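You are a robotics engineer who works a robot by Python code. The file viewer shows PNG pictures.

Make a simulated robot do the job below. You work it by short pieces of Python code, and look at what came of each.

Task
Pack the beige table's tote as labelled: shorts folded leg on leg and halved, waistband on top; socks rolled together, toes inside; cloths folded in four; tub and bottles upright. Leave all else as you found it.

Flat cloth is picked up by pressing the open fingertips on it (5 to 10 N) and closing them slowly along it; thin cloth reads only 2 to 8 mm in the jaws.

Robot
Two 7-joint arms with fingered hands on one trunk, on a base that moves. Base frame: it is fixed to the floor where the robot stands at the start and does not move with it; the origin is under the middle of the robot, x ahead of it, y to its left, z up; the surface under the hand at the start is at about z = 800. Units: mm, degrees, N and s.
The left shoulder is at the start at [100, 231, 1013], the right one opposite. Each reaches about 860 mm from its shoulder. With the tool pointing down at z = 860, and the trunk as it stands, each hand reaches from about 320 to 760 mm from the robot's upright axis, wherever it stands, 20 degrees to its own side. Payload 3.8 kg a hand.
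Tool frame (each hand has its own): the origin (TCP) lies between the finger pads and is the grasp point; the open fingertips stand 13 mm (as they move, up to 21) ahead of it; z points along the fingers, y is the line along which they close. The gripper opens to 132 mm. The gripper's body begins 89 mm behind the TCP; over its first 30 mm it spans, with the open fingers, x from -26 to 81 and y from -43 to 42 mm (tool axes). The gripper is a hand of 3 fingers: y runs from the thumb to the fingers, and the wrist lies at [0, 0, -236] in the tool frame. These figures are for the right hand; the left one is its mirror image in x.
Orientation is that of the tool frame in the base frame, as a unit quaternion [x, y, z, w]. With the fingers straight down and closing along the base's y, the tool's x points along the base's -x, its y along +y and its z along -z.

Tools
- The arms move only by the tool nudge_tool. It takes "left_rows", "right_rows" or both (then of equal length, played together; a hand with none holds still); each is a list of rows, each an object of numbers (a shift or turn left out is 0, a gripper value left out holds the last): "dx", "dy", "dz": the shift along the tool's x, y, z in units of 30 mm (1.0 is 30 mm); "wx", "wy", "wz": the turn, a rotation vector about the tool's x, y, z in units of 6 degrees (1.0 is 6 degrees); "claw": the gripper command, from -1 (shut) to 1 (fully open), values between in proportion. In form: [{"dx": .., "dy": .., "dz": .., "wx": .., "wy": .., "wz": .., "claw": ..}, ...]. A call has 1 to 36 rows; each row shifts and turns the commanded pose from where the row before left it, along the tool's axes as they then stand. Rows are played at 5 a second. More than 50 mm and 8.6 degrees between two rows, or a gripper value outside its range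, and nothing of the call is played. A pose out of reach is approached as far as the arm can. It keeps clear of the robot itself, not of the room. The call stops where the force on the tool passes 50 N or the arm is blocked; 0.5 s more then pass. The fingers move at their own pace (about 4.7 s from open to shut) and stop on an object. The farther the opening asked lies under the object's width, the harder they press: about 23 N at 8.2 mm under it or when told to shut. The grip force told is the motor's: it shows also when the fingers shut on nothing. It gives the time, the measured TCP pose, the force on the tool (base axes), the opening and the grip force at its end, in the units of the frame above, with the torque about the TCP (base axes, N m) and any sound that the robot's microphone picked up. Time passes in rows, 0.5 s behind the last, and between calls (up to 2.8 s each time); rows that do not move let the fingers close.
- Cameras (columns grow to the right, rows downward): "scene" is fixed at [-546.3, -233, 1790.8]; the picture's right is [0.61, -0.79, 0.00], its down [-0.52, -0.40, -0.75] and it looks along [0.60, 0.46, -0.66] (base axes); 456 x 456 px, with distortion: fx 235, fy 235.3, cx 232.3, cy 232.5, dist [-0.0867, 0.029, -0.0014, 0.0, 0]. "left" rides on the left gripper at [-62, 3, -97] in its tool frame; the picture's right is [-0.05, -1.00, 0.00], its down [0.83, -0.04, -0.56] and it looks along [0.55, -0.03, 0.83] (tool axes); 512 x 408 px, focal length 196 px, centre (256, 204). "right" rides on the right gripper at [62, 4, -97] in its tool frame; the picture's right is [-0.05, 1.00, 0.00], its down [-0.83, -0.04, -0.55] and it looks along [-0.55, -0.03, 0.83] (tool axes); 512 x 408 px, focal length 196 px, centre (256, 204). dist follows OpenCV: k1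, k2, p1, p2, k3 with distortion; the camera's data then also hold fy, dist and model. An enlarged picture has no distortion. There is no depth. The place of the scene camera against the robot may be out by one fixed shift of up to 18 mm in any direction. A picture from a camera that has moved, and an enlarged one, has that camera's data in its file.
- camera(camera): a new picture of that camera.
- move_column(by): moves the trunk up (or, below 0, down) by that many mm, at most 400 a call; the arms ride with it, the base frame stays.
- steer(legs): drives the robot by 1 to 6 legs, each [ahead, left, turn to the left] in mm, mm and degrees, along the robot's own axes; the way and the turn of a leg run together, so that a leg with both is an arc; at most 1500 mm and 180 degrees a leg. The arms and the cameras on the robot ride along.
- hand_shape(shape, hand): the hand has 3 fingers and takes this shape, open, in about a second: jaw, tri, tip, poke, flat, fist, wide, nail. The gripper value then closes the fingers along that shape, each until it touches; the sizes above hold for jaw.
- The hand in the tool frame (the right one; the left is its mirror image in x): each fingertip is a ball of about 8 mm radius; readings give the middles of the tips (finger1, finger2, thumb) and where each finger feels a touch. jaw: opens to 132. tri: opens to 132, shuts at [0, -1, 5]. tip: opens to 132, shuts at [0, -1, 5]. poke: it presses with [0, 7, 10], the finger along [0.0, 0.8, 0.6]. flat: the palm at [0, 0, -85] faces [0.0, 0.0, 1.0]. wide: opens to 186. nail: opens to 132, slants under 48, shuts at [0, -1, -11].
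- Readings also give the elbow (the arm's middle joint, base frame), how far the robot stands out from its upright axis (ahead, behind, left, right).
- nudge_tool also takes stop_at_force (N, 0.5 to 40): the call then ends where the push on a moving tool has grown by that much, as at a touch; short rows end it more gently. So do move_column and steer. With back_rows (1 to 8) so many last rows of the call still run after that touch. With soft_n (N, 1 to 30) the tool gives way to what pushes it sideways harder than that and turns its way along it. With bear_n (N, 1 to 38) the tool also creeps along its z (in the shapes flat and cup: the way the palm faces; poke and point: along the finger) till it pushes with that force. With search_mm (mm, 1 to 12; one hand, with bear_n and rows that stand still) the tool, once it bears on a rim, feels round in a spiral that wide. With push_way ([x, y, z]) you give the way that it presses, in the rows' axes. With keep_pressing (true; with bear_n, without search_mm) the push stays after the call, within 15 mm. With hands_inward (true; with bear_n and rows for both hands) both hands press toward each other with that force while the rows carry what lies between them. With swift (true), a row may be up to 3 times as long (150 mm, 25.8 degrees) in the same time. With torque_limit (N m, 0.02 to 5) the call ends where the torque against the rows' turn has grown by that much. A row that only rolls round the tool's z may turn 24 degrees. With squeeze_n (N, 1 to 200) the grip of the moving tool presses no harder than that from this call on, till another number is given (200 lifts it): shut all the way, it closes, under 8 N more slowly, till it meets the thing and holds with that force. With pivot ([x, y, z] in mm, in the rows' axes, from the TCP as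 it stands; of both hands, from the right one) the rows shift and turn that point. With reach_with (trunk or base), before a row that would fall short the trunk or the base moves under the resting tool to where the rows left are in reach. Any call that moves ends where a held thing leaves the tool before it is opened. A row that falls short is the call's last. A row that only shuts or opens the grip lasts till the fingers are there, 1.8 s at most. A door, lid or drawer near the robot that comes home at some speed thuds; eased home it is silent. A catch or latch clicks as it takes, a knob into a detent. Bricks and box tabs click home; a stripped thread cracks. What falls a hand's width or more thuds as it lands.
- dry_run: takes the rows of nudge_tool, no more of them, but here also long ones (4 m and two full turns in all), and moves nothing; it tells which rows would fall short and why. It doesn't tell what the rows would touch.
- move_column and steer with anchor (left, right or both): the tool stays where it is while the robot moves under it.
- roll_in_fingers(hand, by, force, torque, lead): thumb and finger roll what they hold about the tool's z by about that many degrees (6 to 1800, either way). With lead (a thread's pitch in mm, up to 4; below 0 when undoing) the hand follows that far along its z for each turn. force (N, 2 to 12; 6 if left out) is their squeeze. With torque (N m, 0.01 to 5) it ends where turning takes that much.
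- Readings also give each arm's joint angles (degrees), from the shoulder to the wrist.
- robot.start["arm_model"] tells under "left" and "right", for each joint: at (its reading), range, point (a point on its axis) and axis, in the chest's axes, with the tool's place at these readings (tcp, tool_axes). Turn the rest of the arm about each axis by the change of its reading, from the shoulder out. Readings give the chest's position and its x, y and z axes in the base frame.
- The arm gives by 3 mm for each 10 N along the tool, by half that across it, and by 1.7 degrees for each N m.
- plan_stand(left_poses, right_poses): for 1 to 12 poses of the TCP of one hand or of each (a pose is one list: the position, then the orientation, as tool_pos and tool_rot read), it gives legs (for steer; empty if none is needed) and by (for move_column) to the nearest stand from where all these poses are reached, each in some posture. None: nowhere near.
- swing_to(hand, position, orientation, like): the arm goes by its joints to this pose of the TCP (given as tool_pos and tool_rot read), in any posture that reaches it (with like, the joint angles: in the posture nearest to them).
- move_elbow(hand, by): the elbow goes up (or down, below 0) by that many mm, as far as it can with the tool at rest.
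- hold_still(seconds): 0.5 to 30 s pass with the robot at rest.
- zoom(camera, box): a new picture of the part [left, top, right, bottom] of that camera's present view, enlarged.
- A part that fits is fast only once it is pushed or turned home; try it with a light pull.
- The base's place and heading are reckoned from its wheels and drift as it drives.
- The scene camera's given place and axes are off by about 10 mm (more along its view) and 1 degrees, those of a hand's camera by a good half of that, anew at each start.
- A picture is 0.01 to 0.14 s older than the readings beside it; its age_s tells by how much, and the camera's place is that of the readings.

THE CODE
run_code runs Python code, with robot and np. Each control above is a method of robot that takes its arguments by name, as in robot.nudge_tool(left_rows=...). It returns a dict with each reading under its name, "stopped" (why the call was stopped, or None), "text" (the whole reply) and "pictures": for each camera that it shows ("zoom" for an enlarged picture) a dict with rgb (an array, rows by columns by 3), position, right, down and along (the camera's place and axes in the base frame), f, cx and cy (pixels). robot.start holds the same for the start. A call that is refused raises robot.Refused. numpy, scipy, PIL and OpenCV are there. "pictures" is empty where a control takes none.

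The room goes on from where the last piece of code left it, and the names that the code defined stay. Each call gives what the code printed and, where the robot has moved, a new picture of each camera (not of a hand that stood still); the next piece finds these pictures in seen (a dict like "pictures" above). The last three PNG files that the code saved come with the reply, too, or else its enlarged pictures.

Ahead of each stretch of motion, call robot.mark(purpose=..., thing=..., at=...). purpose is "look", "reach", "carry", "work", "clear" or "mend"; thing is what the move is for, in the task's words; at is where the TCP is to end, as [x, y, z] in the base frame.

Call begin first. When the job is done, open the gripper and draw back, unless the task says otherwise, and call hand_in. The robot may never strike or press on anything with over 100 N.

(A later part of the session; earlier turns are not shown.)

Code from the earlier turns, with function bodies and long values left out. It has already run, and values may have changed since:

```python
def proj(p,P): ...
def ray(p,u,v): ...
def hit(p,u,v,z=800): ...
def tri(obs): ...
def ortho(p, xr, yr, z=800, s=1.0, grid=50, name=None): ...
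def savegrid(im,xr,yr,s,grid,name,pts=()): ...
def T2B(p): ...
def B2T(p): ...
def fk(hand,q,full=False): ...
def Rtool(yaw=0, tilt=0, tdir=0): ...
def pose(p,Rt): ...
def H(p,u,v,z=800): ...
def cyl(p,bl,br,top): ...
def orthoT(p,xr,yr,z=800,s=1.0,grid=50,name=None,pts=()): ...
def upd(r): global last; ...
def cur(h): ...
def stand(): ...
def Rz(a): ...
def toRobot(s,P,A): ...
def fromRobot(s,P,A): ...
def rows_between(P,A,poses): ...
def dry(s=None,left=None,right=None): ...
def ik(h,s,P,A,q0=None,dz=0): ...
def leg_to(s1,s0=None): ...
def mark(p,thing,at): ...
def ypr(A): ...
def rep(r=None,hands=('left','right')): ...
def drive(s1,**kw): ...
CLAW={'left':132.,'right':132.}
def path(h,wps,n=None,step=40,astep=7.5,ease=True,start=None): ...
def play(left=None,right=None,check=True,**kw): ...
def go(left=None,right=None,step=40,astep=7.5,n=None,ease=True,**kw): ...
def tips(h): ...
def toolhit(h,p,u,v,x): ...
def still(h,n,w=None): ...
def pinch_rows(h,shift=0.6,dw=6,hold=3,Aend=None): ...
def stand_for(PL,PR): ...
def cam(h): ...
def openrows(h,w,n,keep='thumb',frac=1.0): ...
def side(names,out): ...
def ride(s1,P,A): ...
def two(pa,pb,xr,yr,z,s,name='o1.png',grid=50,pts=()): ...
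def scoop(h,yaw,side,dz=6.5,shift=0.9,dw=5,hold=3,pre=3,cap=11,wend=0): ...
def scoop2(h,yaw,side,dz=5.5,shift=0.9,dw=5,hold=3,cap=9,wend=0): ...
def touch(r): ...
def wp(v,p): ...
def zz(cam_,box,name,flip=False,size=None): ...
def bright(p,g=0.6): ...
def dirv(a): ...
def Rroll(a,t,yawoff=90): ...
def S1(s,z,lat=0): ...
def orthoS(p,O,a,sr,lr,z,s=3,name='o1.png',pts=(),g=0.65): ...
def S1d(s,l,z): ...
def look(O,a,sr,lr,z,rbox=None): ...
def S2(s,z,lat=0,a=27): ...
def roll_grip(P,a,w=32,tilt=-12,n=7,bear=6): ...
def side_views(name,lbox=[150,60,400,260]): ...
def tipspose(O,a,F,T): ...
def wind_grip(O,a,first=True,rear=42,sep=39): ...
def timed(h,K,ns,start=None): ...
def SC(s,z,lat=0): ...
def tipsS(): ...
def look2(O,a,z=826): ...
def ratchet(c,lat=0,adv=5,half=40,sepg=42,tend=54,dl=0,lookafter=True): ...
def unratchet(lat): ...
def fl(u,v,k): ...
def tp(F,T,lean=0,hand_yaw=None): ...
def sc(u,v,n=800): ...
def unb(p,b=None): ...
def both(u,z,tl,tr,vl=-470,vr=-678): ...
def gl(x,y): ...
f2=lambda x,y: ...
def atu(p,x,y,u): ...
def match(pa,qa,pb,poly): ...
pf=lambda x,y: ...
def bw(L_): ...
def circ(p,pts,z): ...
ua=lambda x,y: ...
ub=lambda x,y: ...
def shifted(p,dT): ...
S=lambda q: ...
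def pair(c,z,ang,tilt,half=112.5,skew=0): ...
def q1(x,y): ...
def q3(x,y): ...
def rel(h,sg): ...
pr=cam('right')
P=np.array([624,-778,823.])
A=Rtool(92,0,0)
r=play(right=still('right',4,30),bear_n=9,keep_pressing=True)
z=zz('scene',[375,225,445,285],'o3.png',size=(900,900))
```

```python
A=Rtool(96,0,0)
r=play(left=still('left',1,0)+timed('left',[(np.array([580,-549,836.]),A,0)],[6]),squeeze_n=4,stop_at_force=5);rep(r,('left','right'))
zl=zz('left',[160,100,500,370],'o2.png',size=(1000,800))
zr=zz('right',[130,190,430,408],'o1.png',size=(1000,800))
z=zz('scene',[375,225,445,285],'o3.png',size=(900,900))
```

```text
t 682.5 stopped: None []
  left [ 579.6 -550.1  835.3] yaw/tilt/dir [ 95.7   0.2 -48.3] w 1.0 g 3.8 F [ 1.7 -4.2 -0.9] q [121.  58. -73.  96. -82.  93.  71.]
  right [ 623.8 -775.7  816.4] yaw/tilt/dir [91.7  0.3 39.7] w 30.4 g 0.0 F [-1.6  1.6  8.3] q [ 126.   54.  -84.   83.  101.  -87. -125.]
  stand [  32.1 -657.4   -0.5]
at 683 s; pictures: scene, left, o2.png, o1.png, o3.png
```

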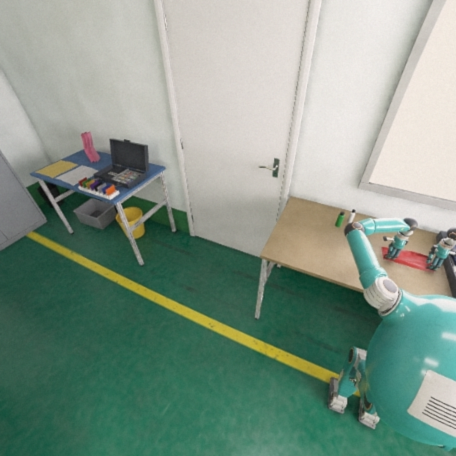

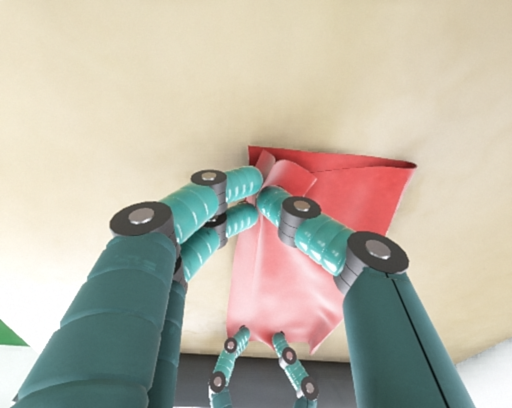

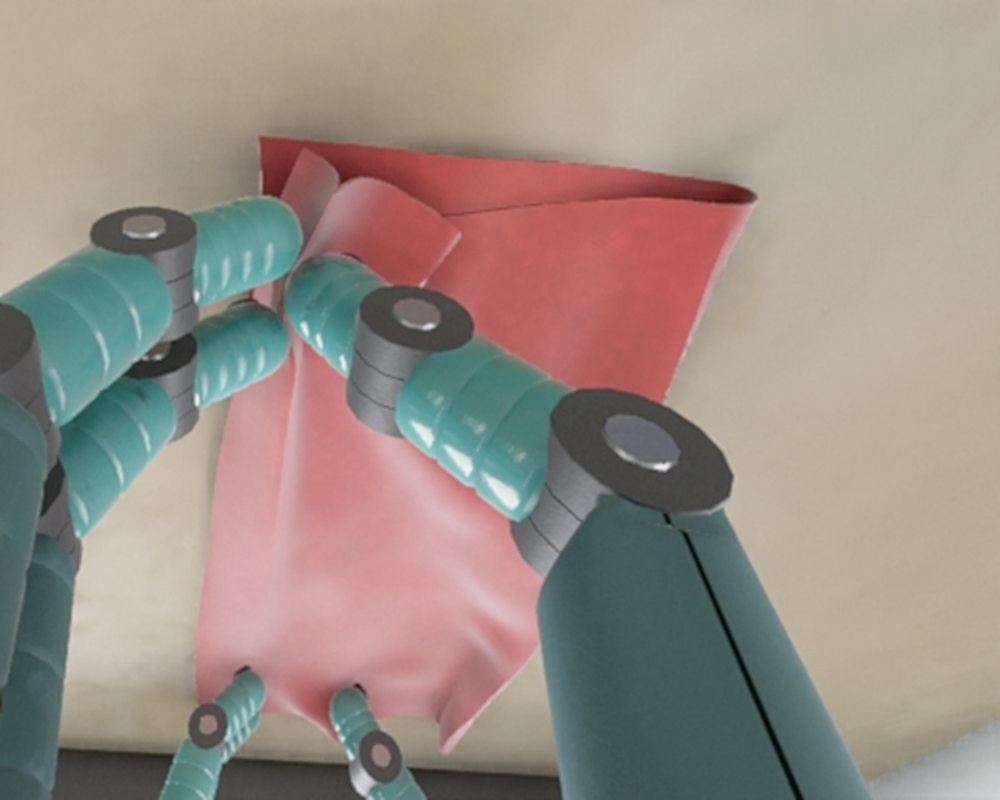

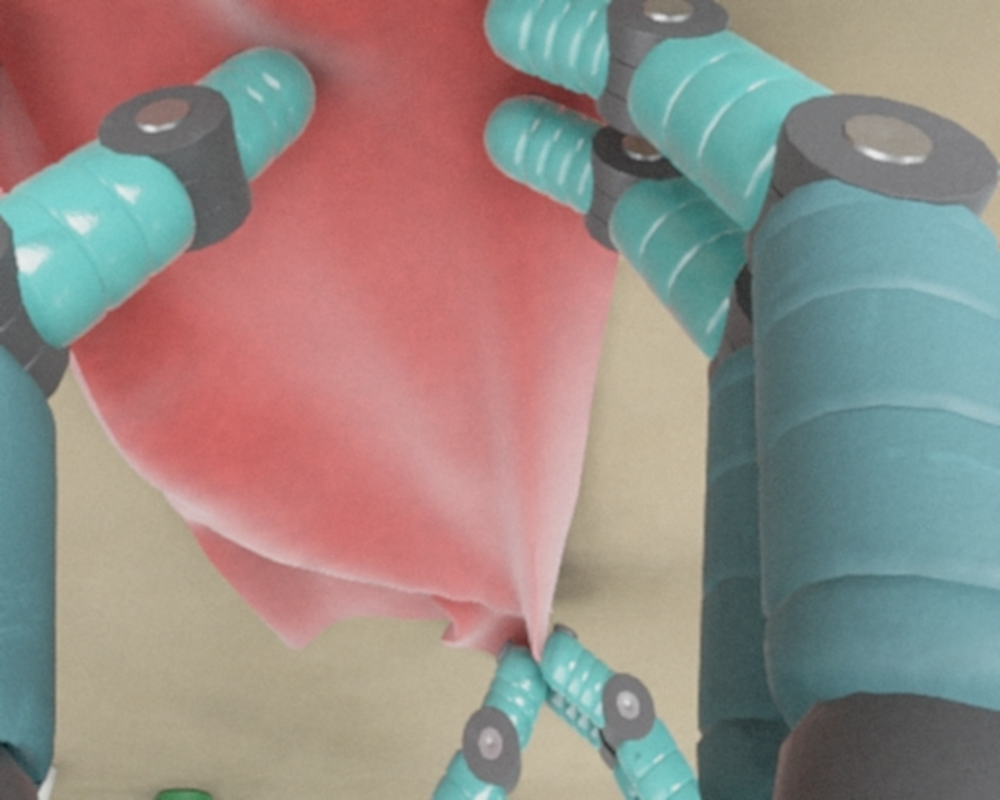

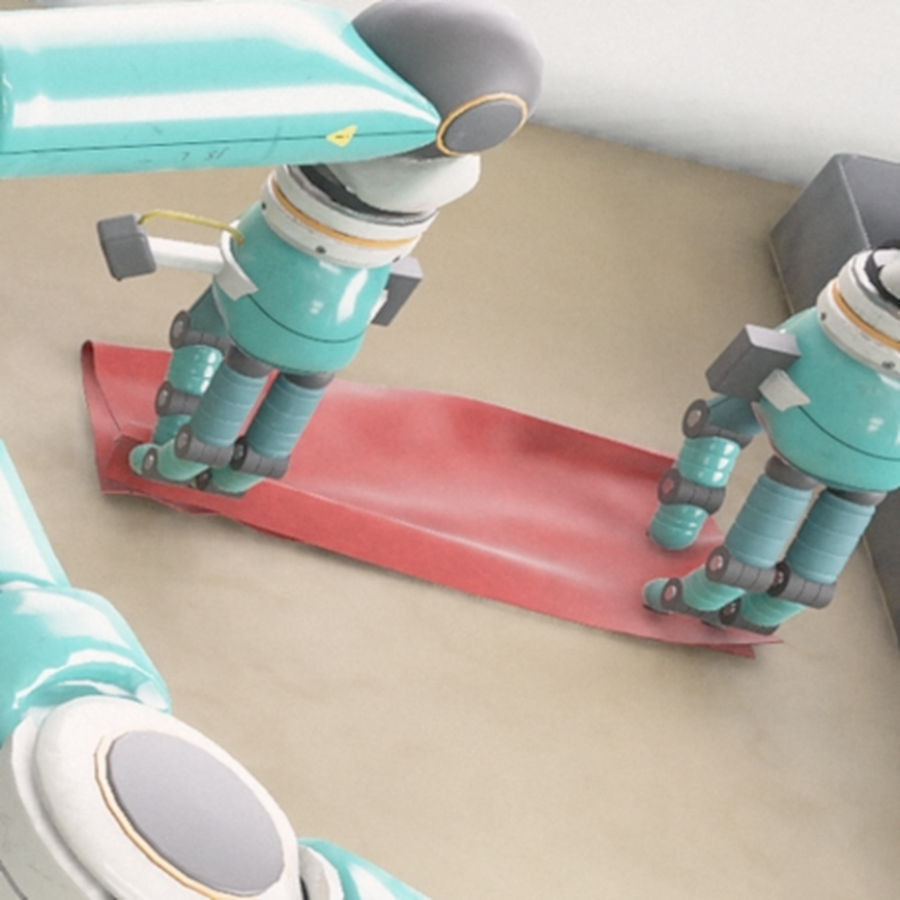

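```python
for nm,(x,y),zs in (('LL',(260,137),(805,)),('fold',(757,195),(806,810)),('LU',(305,148),(822,830,838)),('wave',(460,237),(815,825,832)),('edge',(445,216),(806,810))):
    print(nm,[H(zl,*q1(x,y),k).round() for k in zs])
pl=cam('left');orthoT(pl,(530,730),(-700,-490),z=806,s=4,grid=10,name='o1.png')
z2=zz('scene',[378,242,408,272],'o3.png',size=(900,900))
```

```text
LL [array([ 571., -528.,  805.])]
fold [array([ 688., -524.,  806.]), array([ 684., -523.,  810.])]
LU [array([ 580., -523.,  822.]), array([ 579., -521.,  830.]), array([ 578., -518.,  838.])]
wave [array([ 619., -540.,  815.]), array([ 615., -536.,  825.]), array([ 612., -533.,  832.])]
edge [array([ 617., -540.,  806.]), array([ 616., -538.,  810.])]
at 683 s; pictures: o1.png, o3.png
```

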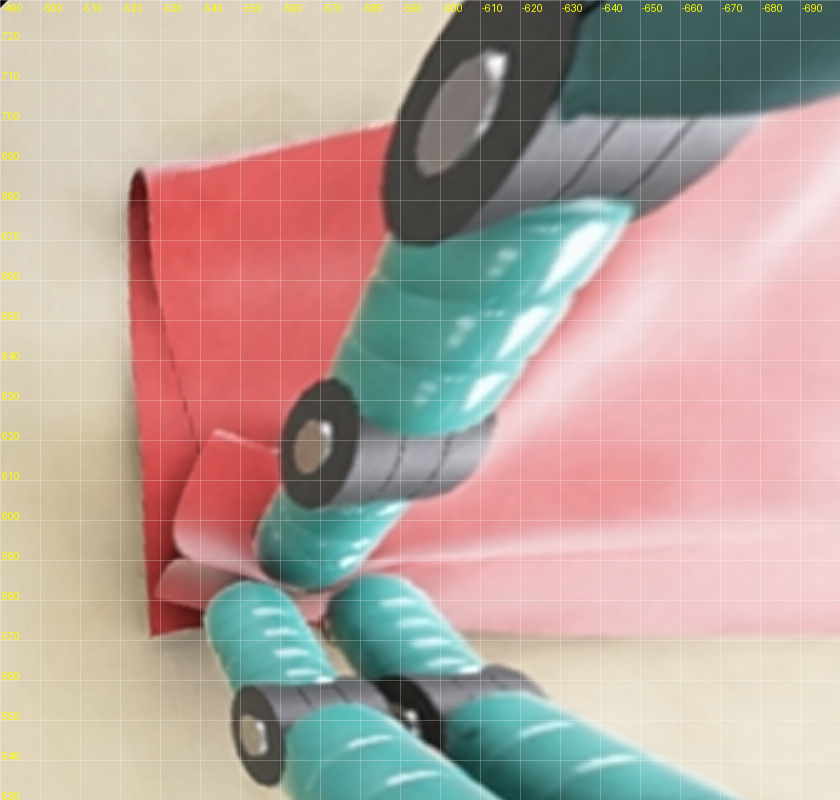

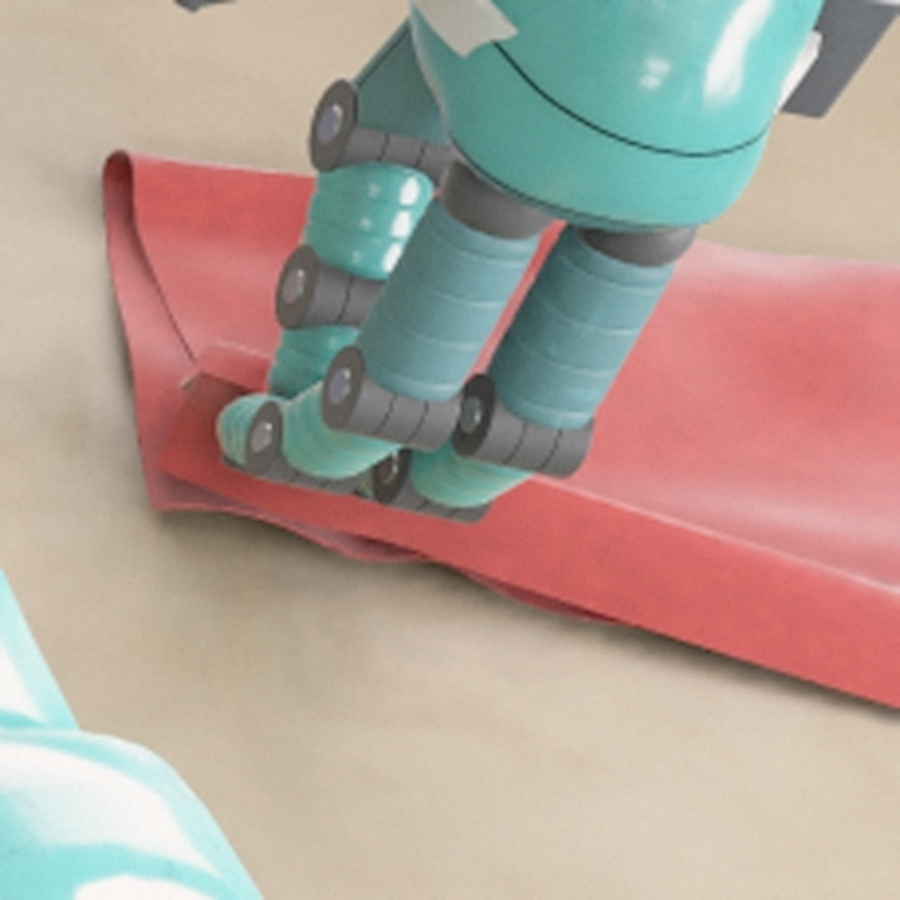

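```python
A=Rtool(94,0,0)
r=play(left=timed('left',[(np.array([590,-555,828.]),A,0),(np.array([589,-556,819.]),A,0)],[2,2]))
P,A_=cur('left'); yd=A_[:,1].copy(); yd[2]=0
rows=still('left',2,0)+[(P-yd*w/2,A_,w) for w in (6,12,18,24,30,34,34)]
r=play(left=rows,bear_n=3,squeeze_n=200);rep(r,('left','right'))
zl=zz('left',[160,100,500,370],'o2.png',size=(1000,800))
pl=cam('left');orthoT(pl,(530,730),(-700,-490),z=806,s=4,grid=10,name='o1.png')
z2=zz('scene',[378,242,408,272],'o3.png',size=(900,900))
print(tips('left'))
```

```text
t 686.3 stopped: None []
  left [ 606.7 -553.2  818.8] yaw/tilt/dir [94.1  0.3 67.5] w 34.2 g 0.0 F [ 0.6 -0.6 -0.2] q [120.  54. -74.  88. -84.  93.  66.]
  right [ 624.5 -775.6  816.3] yaw/tilt/dir [91.7  0.4 21.2] w 29.8 g 0.1 F [-0.5  0.6  9.4] q [ 126.   54.  -84.   83.  101.  -87. -125.]
  stand [  32.1 -657.5   -0.5]
[array([ 581.5, -543.4,  814. ]), array([ 582.6, -566.8,  813.7]), array([ 632.2, -551. ,  815. ])]
at 686 s; pictures: scene, left, o2.png, o1.png, o3.png
```

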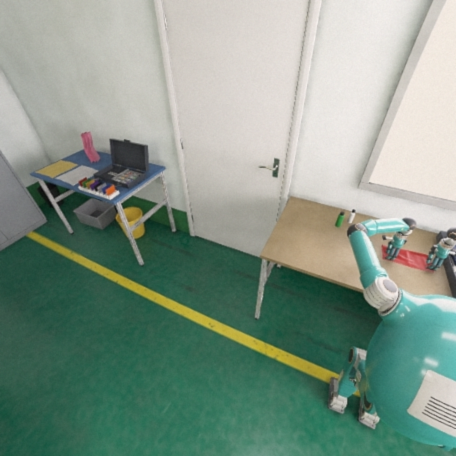

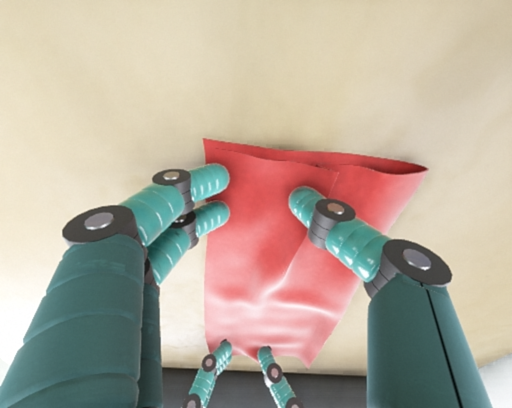

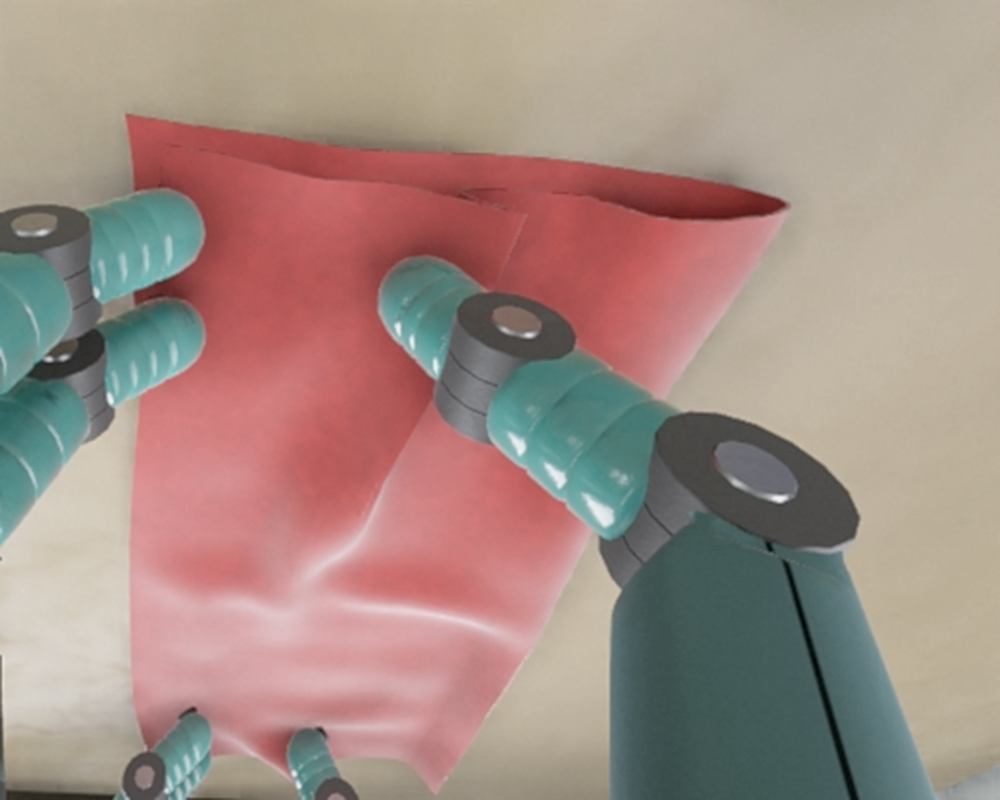

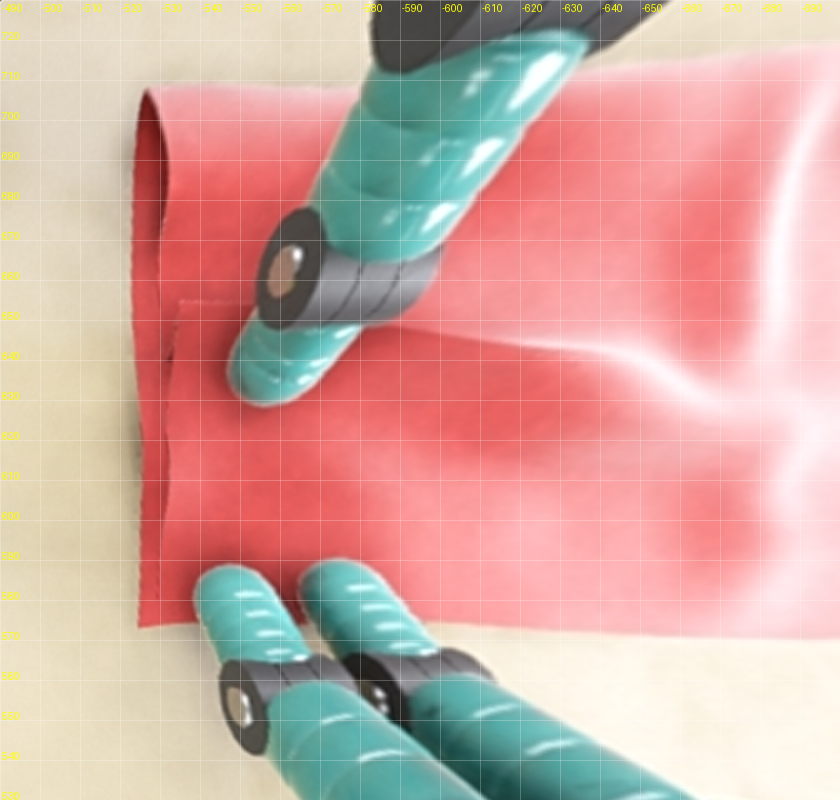

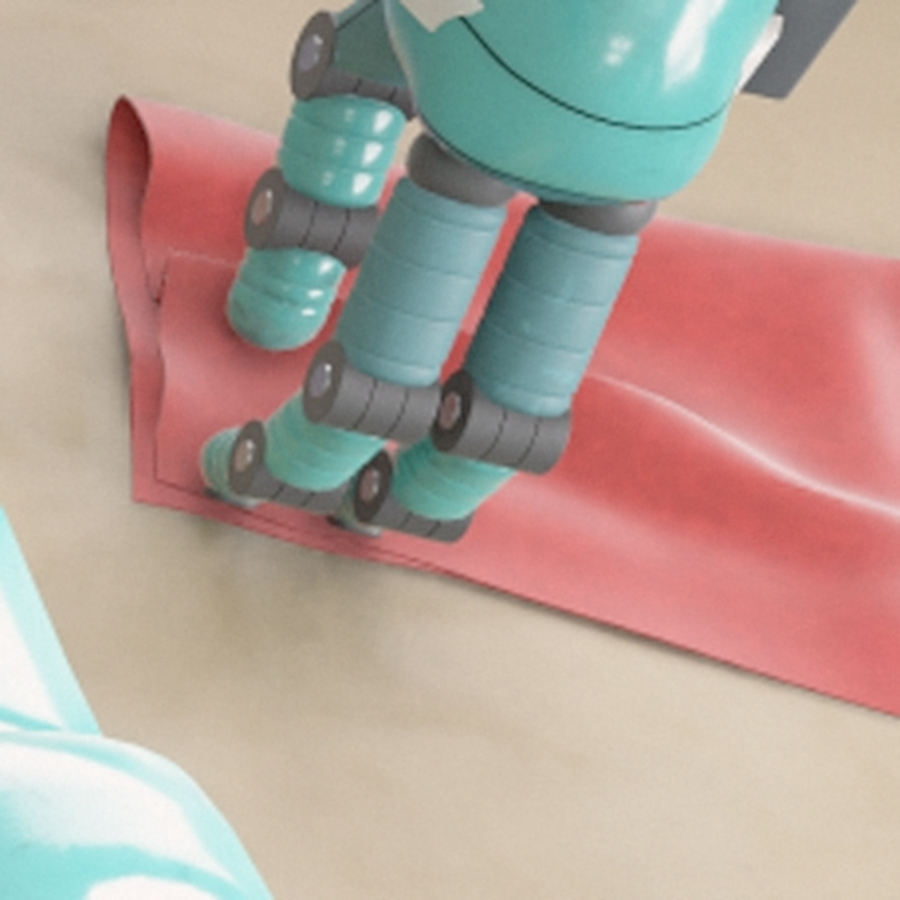

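```python
P,A_=cur('left'); yd=A_[:,1].copy(); yd[2]=0
A=Rtool(94,1.2,184)
rows=[(P,A,34)]*2+[(P-yd*(w-34)/2,A,w) for w in (40,46,52,58,64,70,76,82,88,92,92)]
r=play(left=rows,bear_n=4);rep(r,('left','right'))
zl=zz('left',[110,100,450,370],'o2.png',size=(1000,800))
pl=cam('left');orthoT(pl,(540,750),(-700,-490),z=806,s=4,grid=10,name='o1.png')
z2=zz('scene',[378,232,443,282],'o3.png',size=(1040,800))
print(tips('left'))
```

```text
t 689.4 stopped: None []
  left [ 634.8 -554.1  817.8] yaw/tilt/dir [  93.6    0.8 -173. ] w 92.4 g 0.1 F [-0.9 -4.4  4.8] q [121.  51. -74.  79. -84.  93.  59.]
  right [ 623.8 -775.1  816.5] yaw/tilt/dir [91.7  0.3 39.7] w 30.6 g 0.1 F [-0.3  2.9  8.9] q [ 126.   54.  -84.   83.  101.  -87. -125.]
  stand [  32.2 -657.4   -0.5]
[array([ 580. , -545.8,  813.2]), array([ 582. , -569.1,  813.9]), array([ 693. , -549.9,  812.3])]
at 689 s; pictures: scene, left, o2.png, o1.png, o3.png
```

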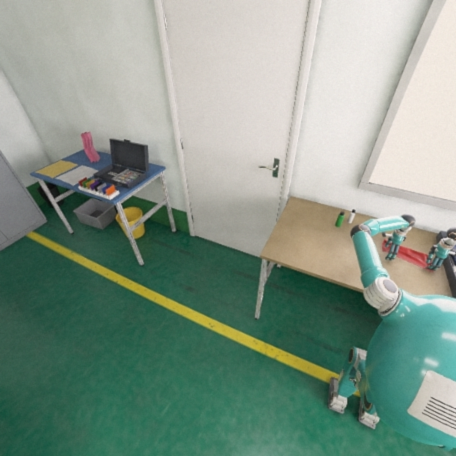

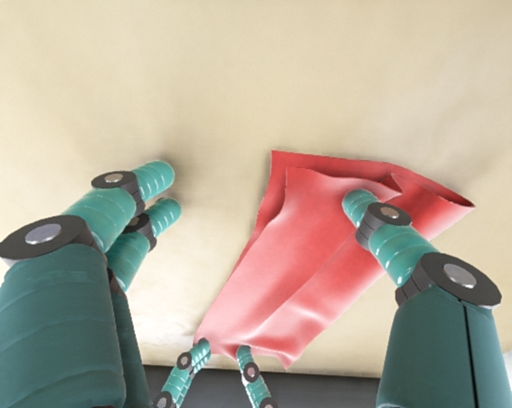

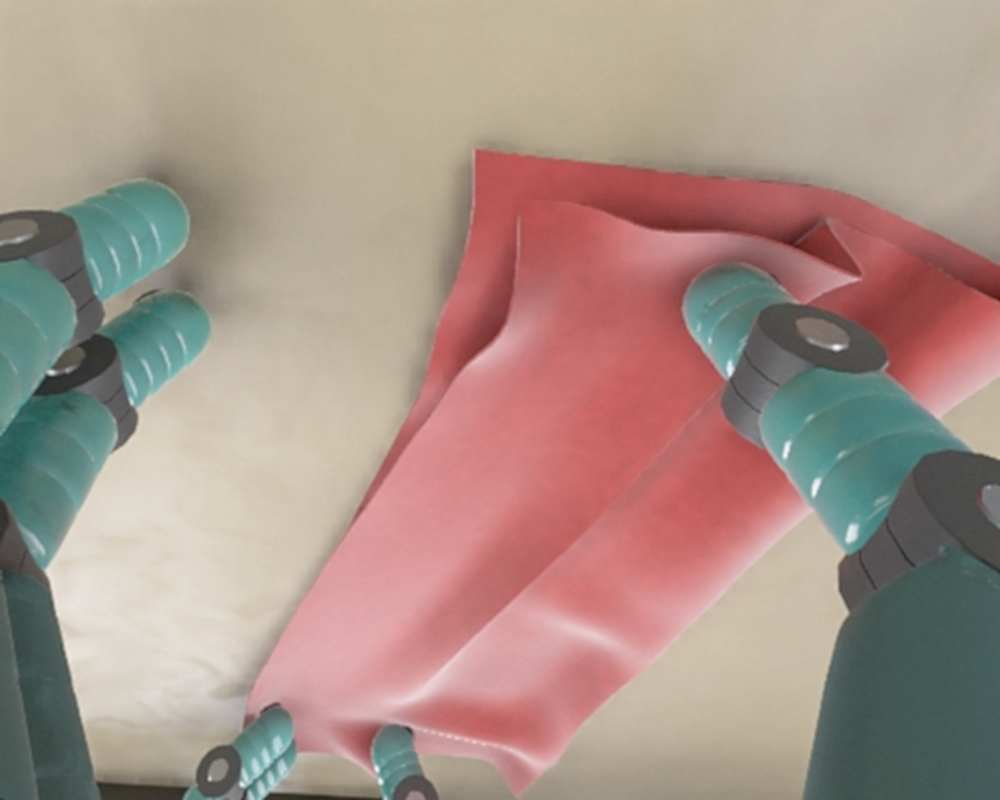

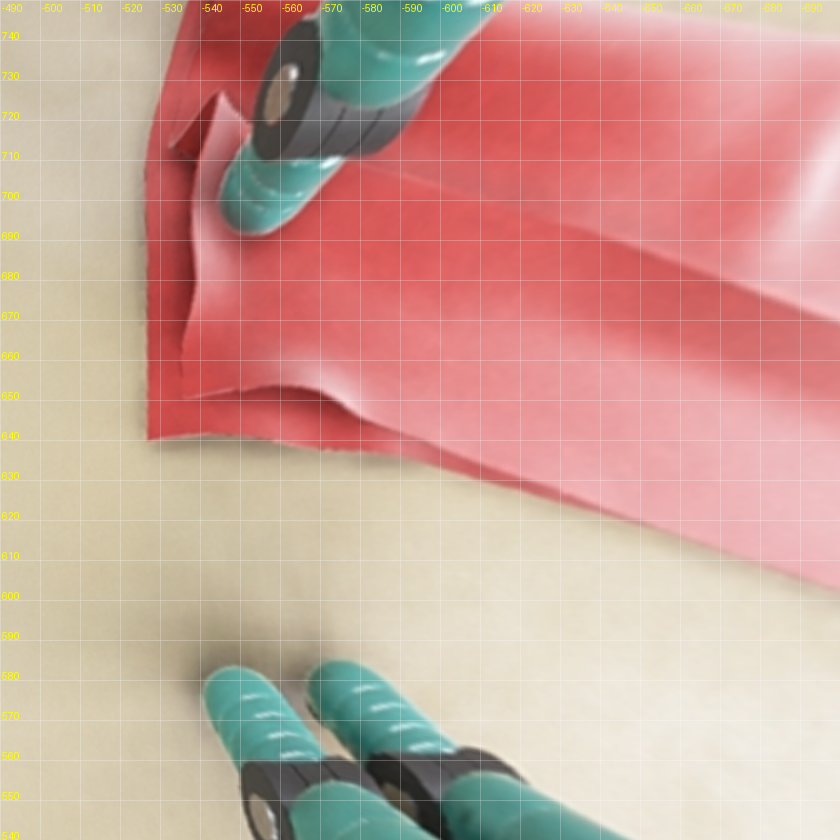

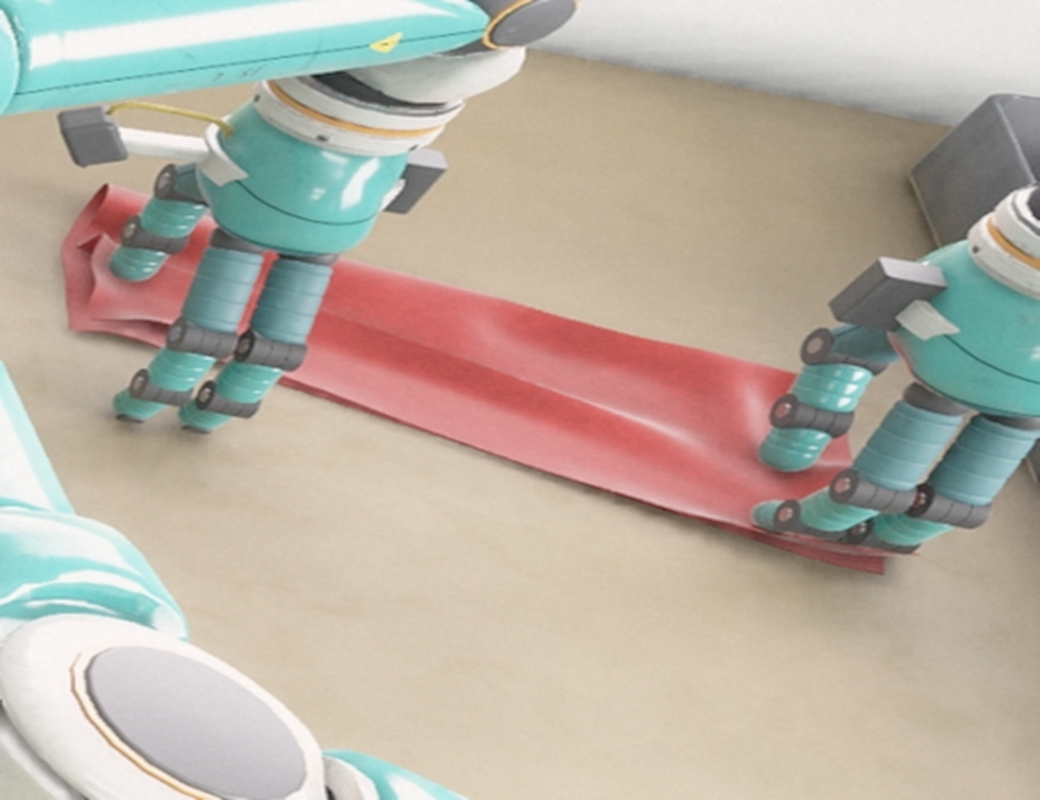

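```python
A=Rtool(85,0,0)
P0,_=cur('left')
r=play(left=timed('left',[(P0+[0,0,12],Rtool(93,0,0),90),(np.array([672,-558,828.]),A,34)],[2,9]));rep(r,('left','right'))
zl=zz('left',[150,100,490,370],'o2.png',size=(1000,800))
pl=cam('left');orthoT(pl,(590,800),(-700,-490),z=806,s=4,grid=10,name='o1.png')
z2=zz('scene',[378,227,443,277],'o3.png',size=(1040,800))
print(tips('left'),tips('right'))
```

```text
t 692.1 stopped: None []
  left [ 672.4 -555.1  825. ] yaw/tilt/dir [ 85.6   0.7 157.6] w 35.8 g 7.4 F [ 0.6 -0.9 -0.4] q [122.  46. -75.  65. -85.  95.  43.]
  right [ 624.  -775.6  816.8] yaw/tilt/dir [91.7  0.4 21.2] w 29.2 g 0.0 F [-0.2  0.9  8.8] q [ 126.   54.  -84.   83.  101.  -87. -125.]
  stand [  32.1 -657.4   -0.5]
[array([ 648.8, -542. ,  820.3]), array([ 645.6, -565.8,  820.9]), array([ 698. , -556.4,  819.9])] [array([ 600.7, -788.9,  811. ]), array([ 600.8, -764.9,  810.4]), array([ 648. , -774.8,  812.1])]
at 692 s; pictures: scene, left, o2.png, o1.png, o3.png
```

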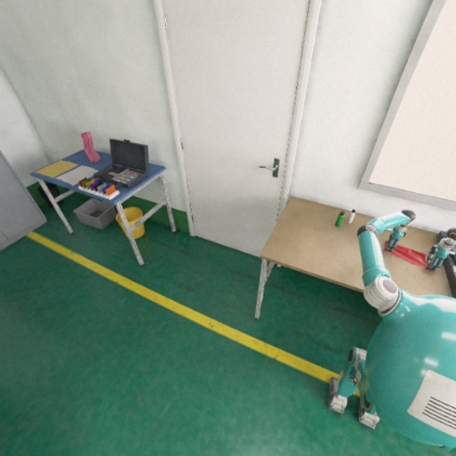

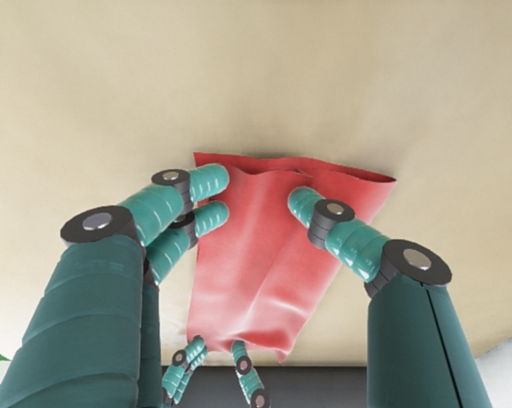

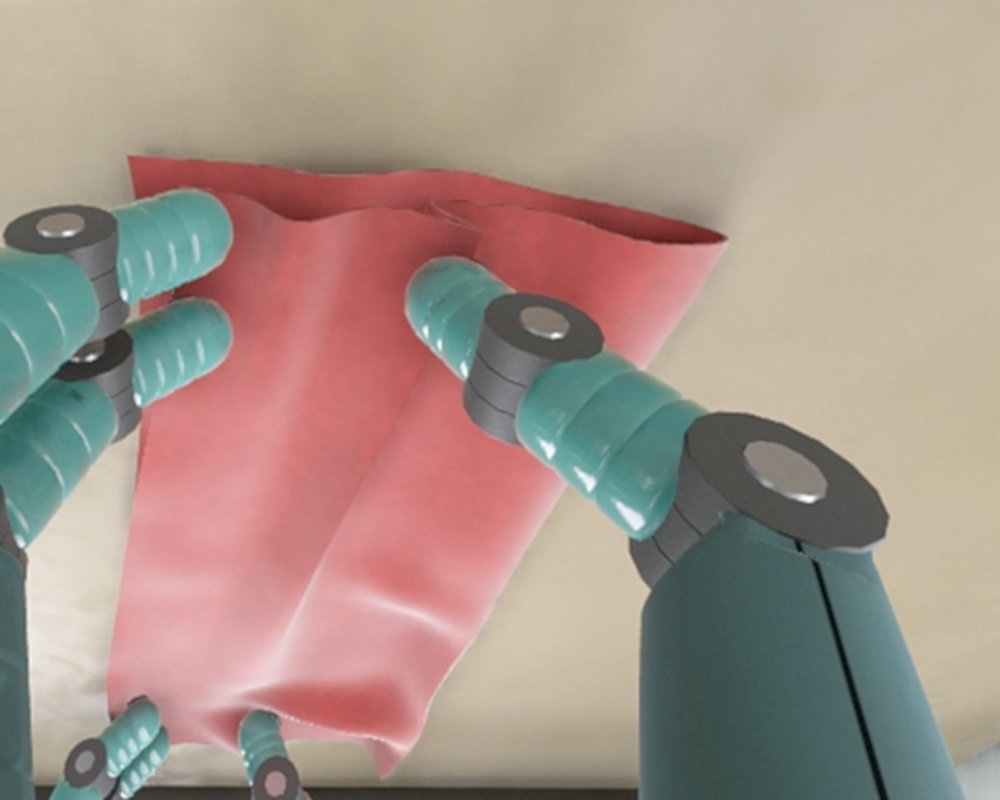

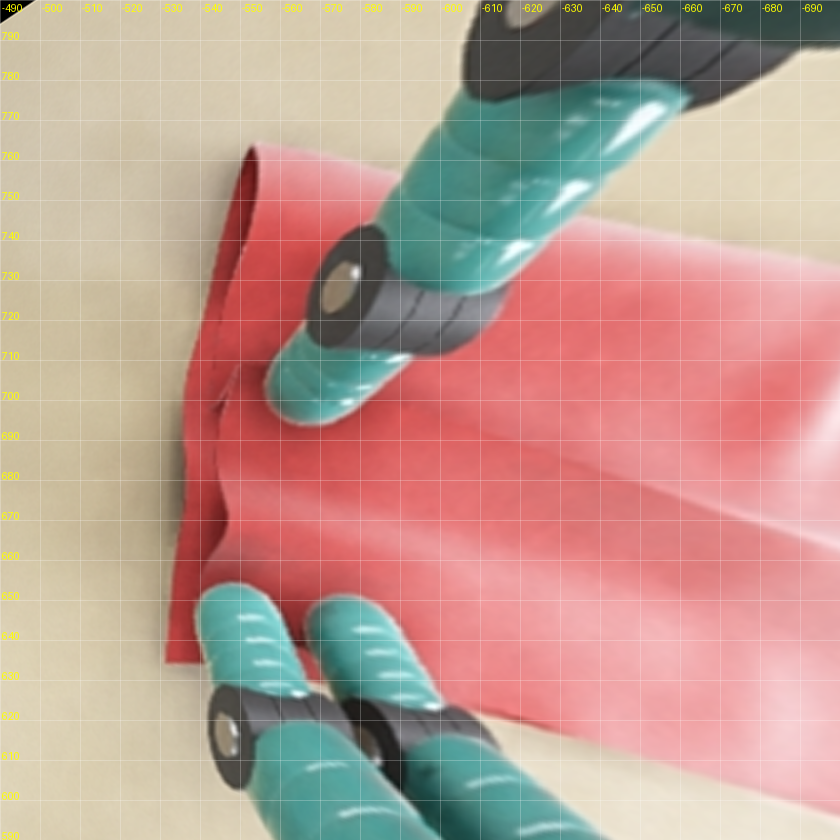

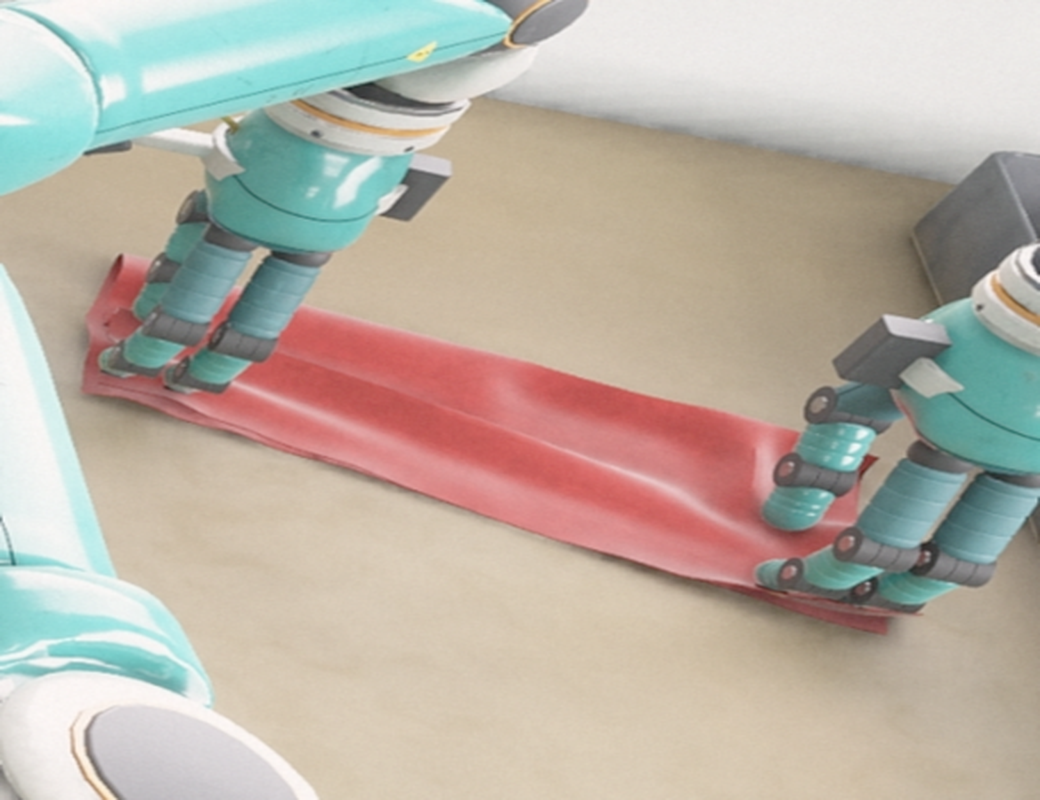

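```python
A=Rtool(82,0,0)
r=play(left=timed('left',[(np.array([668,-561,822.]),A,29)],[3]))
CLAW['right']=29
L=still('left',4,29)+pinch_rows('left',shift=0,dw=3.7,hold=4);Rr=still('right',4,29)+pinch_rows('right',shift=0,dw=3.7,hold=4)
r=play(left=L,right=Rr,bear_n=7.5);rep(r,('left','right'))
zl=zz('left',[150,100,490,370],'o2.png',size=(1000,800))
zr=zz('right',[50,100,390,370],'o1.png',size=(1000,800))
z2=zz('scene',[378,227,443,277],'o3.png',size=(1040,800))
```

```text
t 698.3 stopped: None []
  left [ 667.8 -562.4  816.2] yaw/tilt/dir [ 81.8   0.3 -10.2] w 8.6 g 23.2 F [ 2.1 -1.   6.8] q [121.  46. -74.  68. -86.  93.  42.]
  right [ 624.  -776.8  814.1] yaw/tilt/dir [91.7  0.5 -5.3] w 8.8 g 22.8 F [-0.4 -0.7  8.5] q [ 126.   54.  -84.   83.  100.  -87. -125.]
  stand [  32.1 -657.4   -0.5]
at 698 s; pictures: scene, right, left, o2.png, o1.png, o3.png
```

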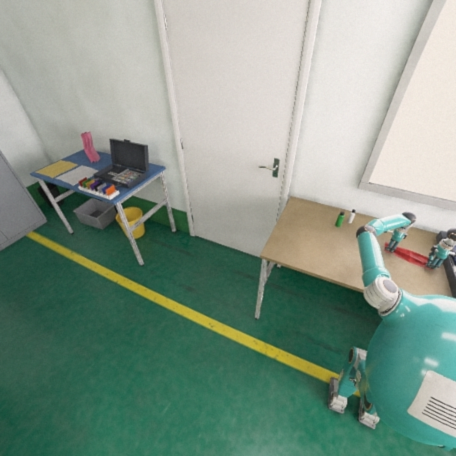

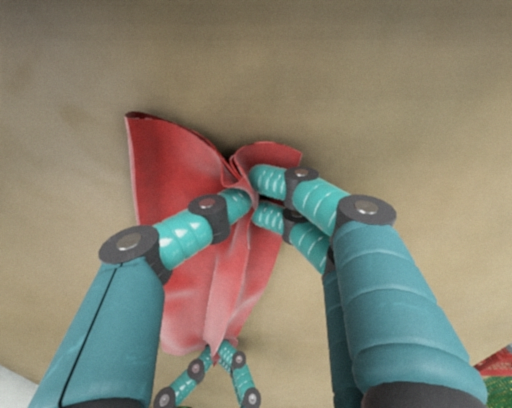

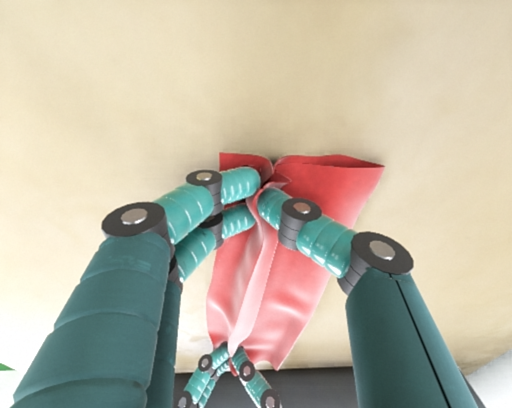

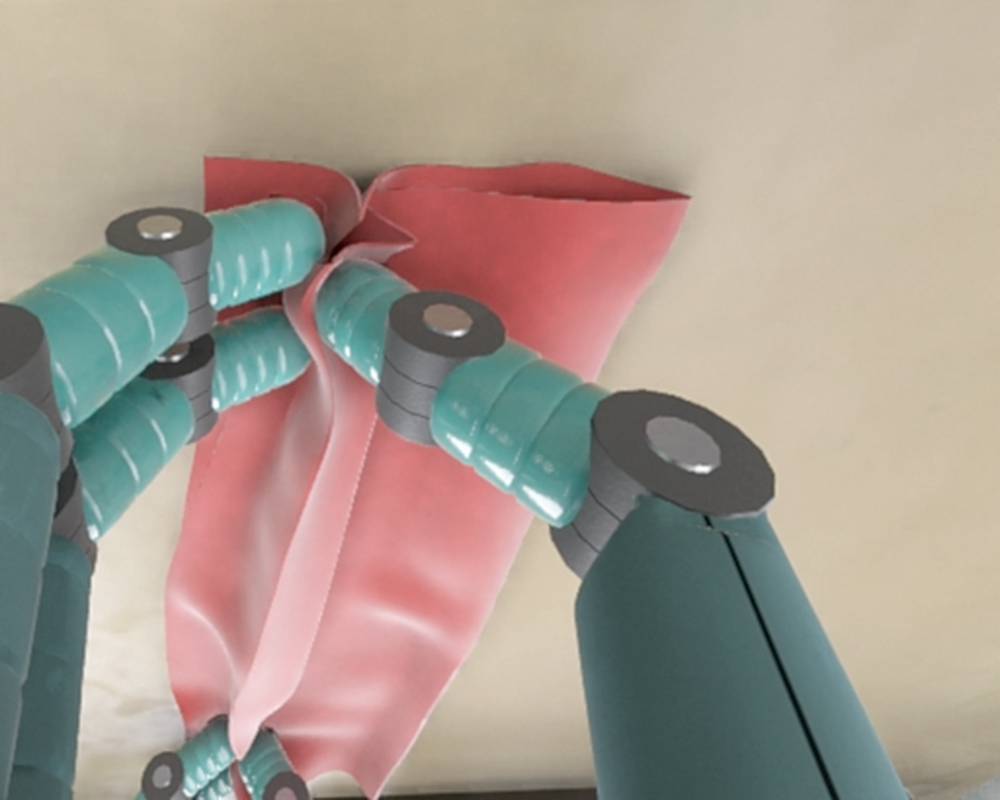

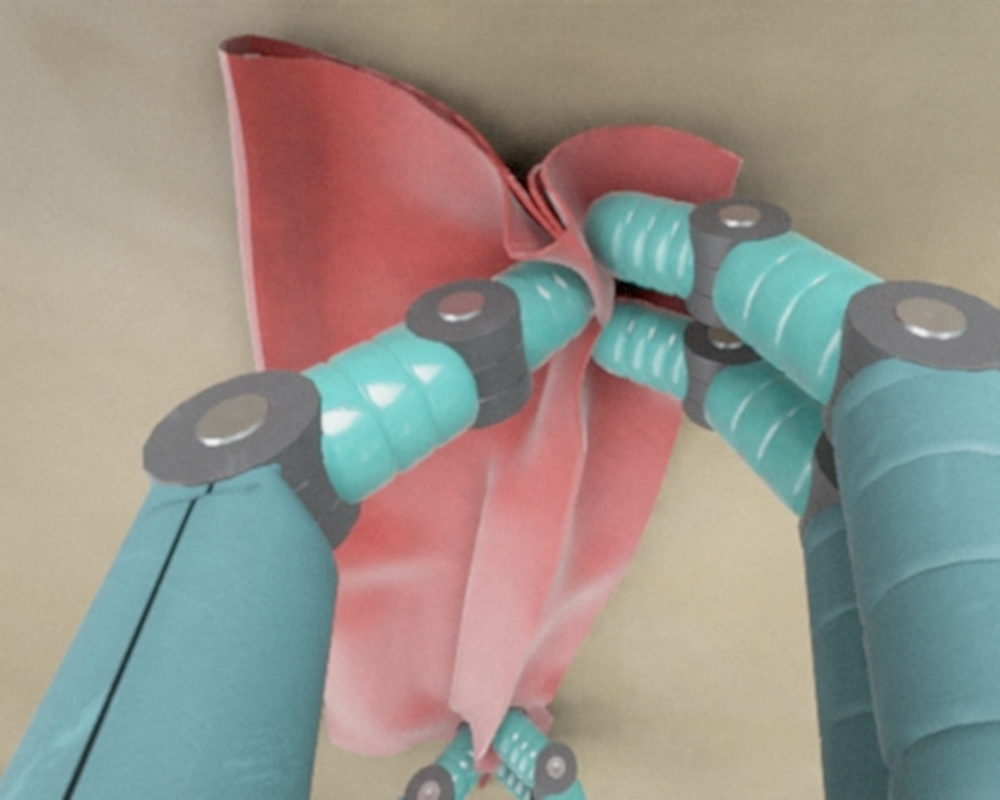

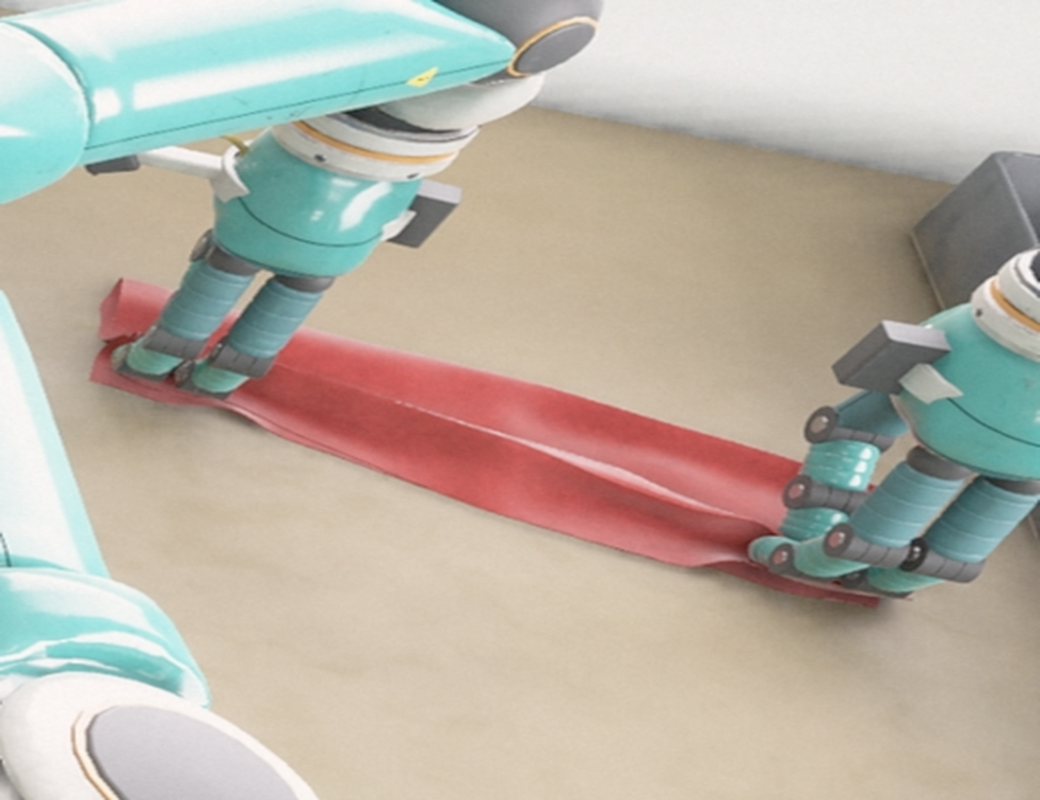

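```python
A=Rtool(90,0,0)
r=go(left=[(np.array([670,-560,850.]),Rtool(83,0,0),0),(np.array([680,-522,940.]),Rtool(90,10,0),0)],right=[(np.array([632,-773,850.]),Rtool(90,0,0),0),(np.array([684,-738,940.]),Rtool(90,10,0),0)],step=18);rep(r,('left','right'))
zl=zz('left',[130,100,390,408],'t1.png',size=(676,800));zr=zz('right',[130,100,390,408],'t2.png',size=(676,800));side(['t1.png','t2.png'],'o1.png')
z2=zz('scene',[372,215,442,275],'o3.png',size=(1050,900))
```

```text
t 700.8 stopped: None []
  left [ 681.1 -520.6  934.8] yaw/tilt/dir [89.8  9.9 -0.1] w 7.0 g 22.9 F [ 0.5 -1.1 -0.4] q [130.  54. -71.  73. -87.  98.  48.]
  right [ 685.3 -738.9  935.2] yaw/tilt/dir [90.1  9.6  2.2] w 8.0 g 23.0 F [-0.9  0.3 -0.5] q [ 137.   45.  -81.   65.   98.  -93. -130.]
  stand [  32.2 -657.5   -0.5]
at 701 s; pictures: scene, right, left, o1.png, o3.png
```

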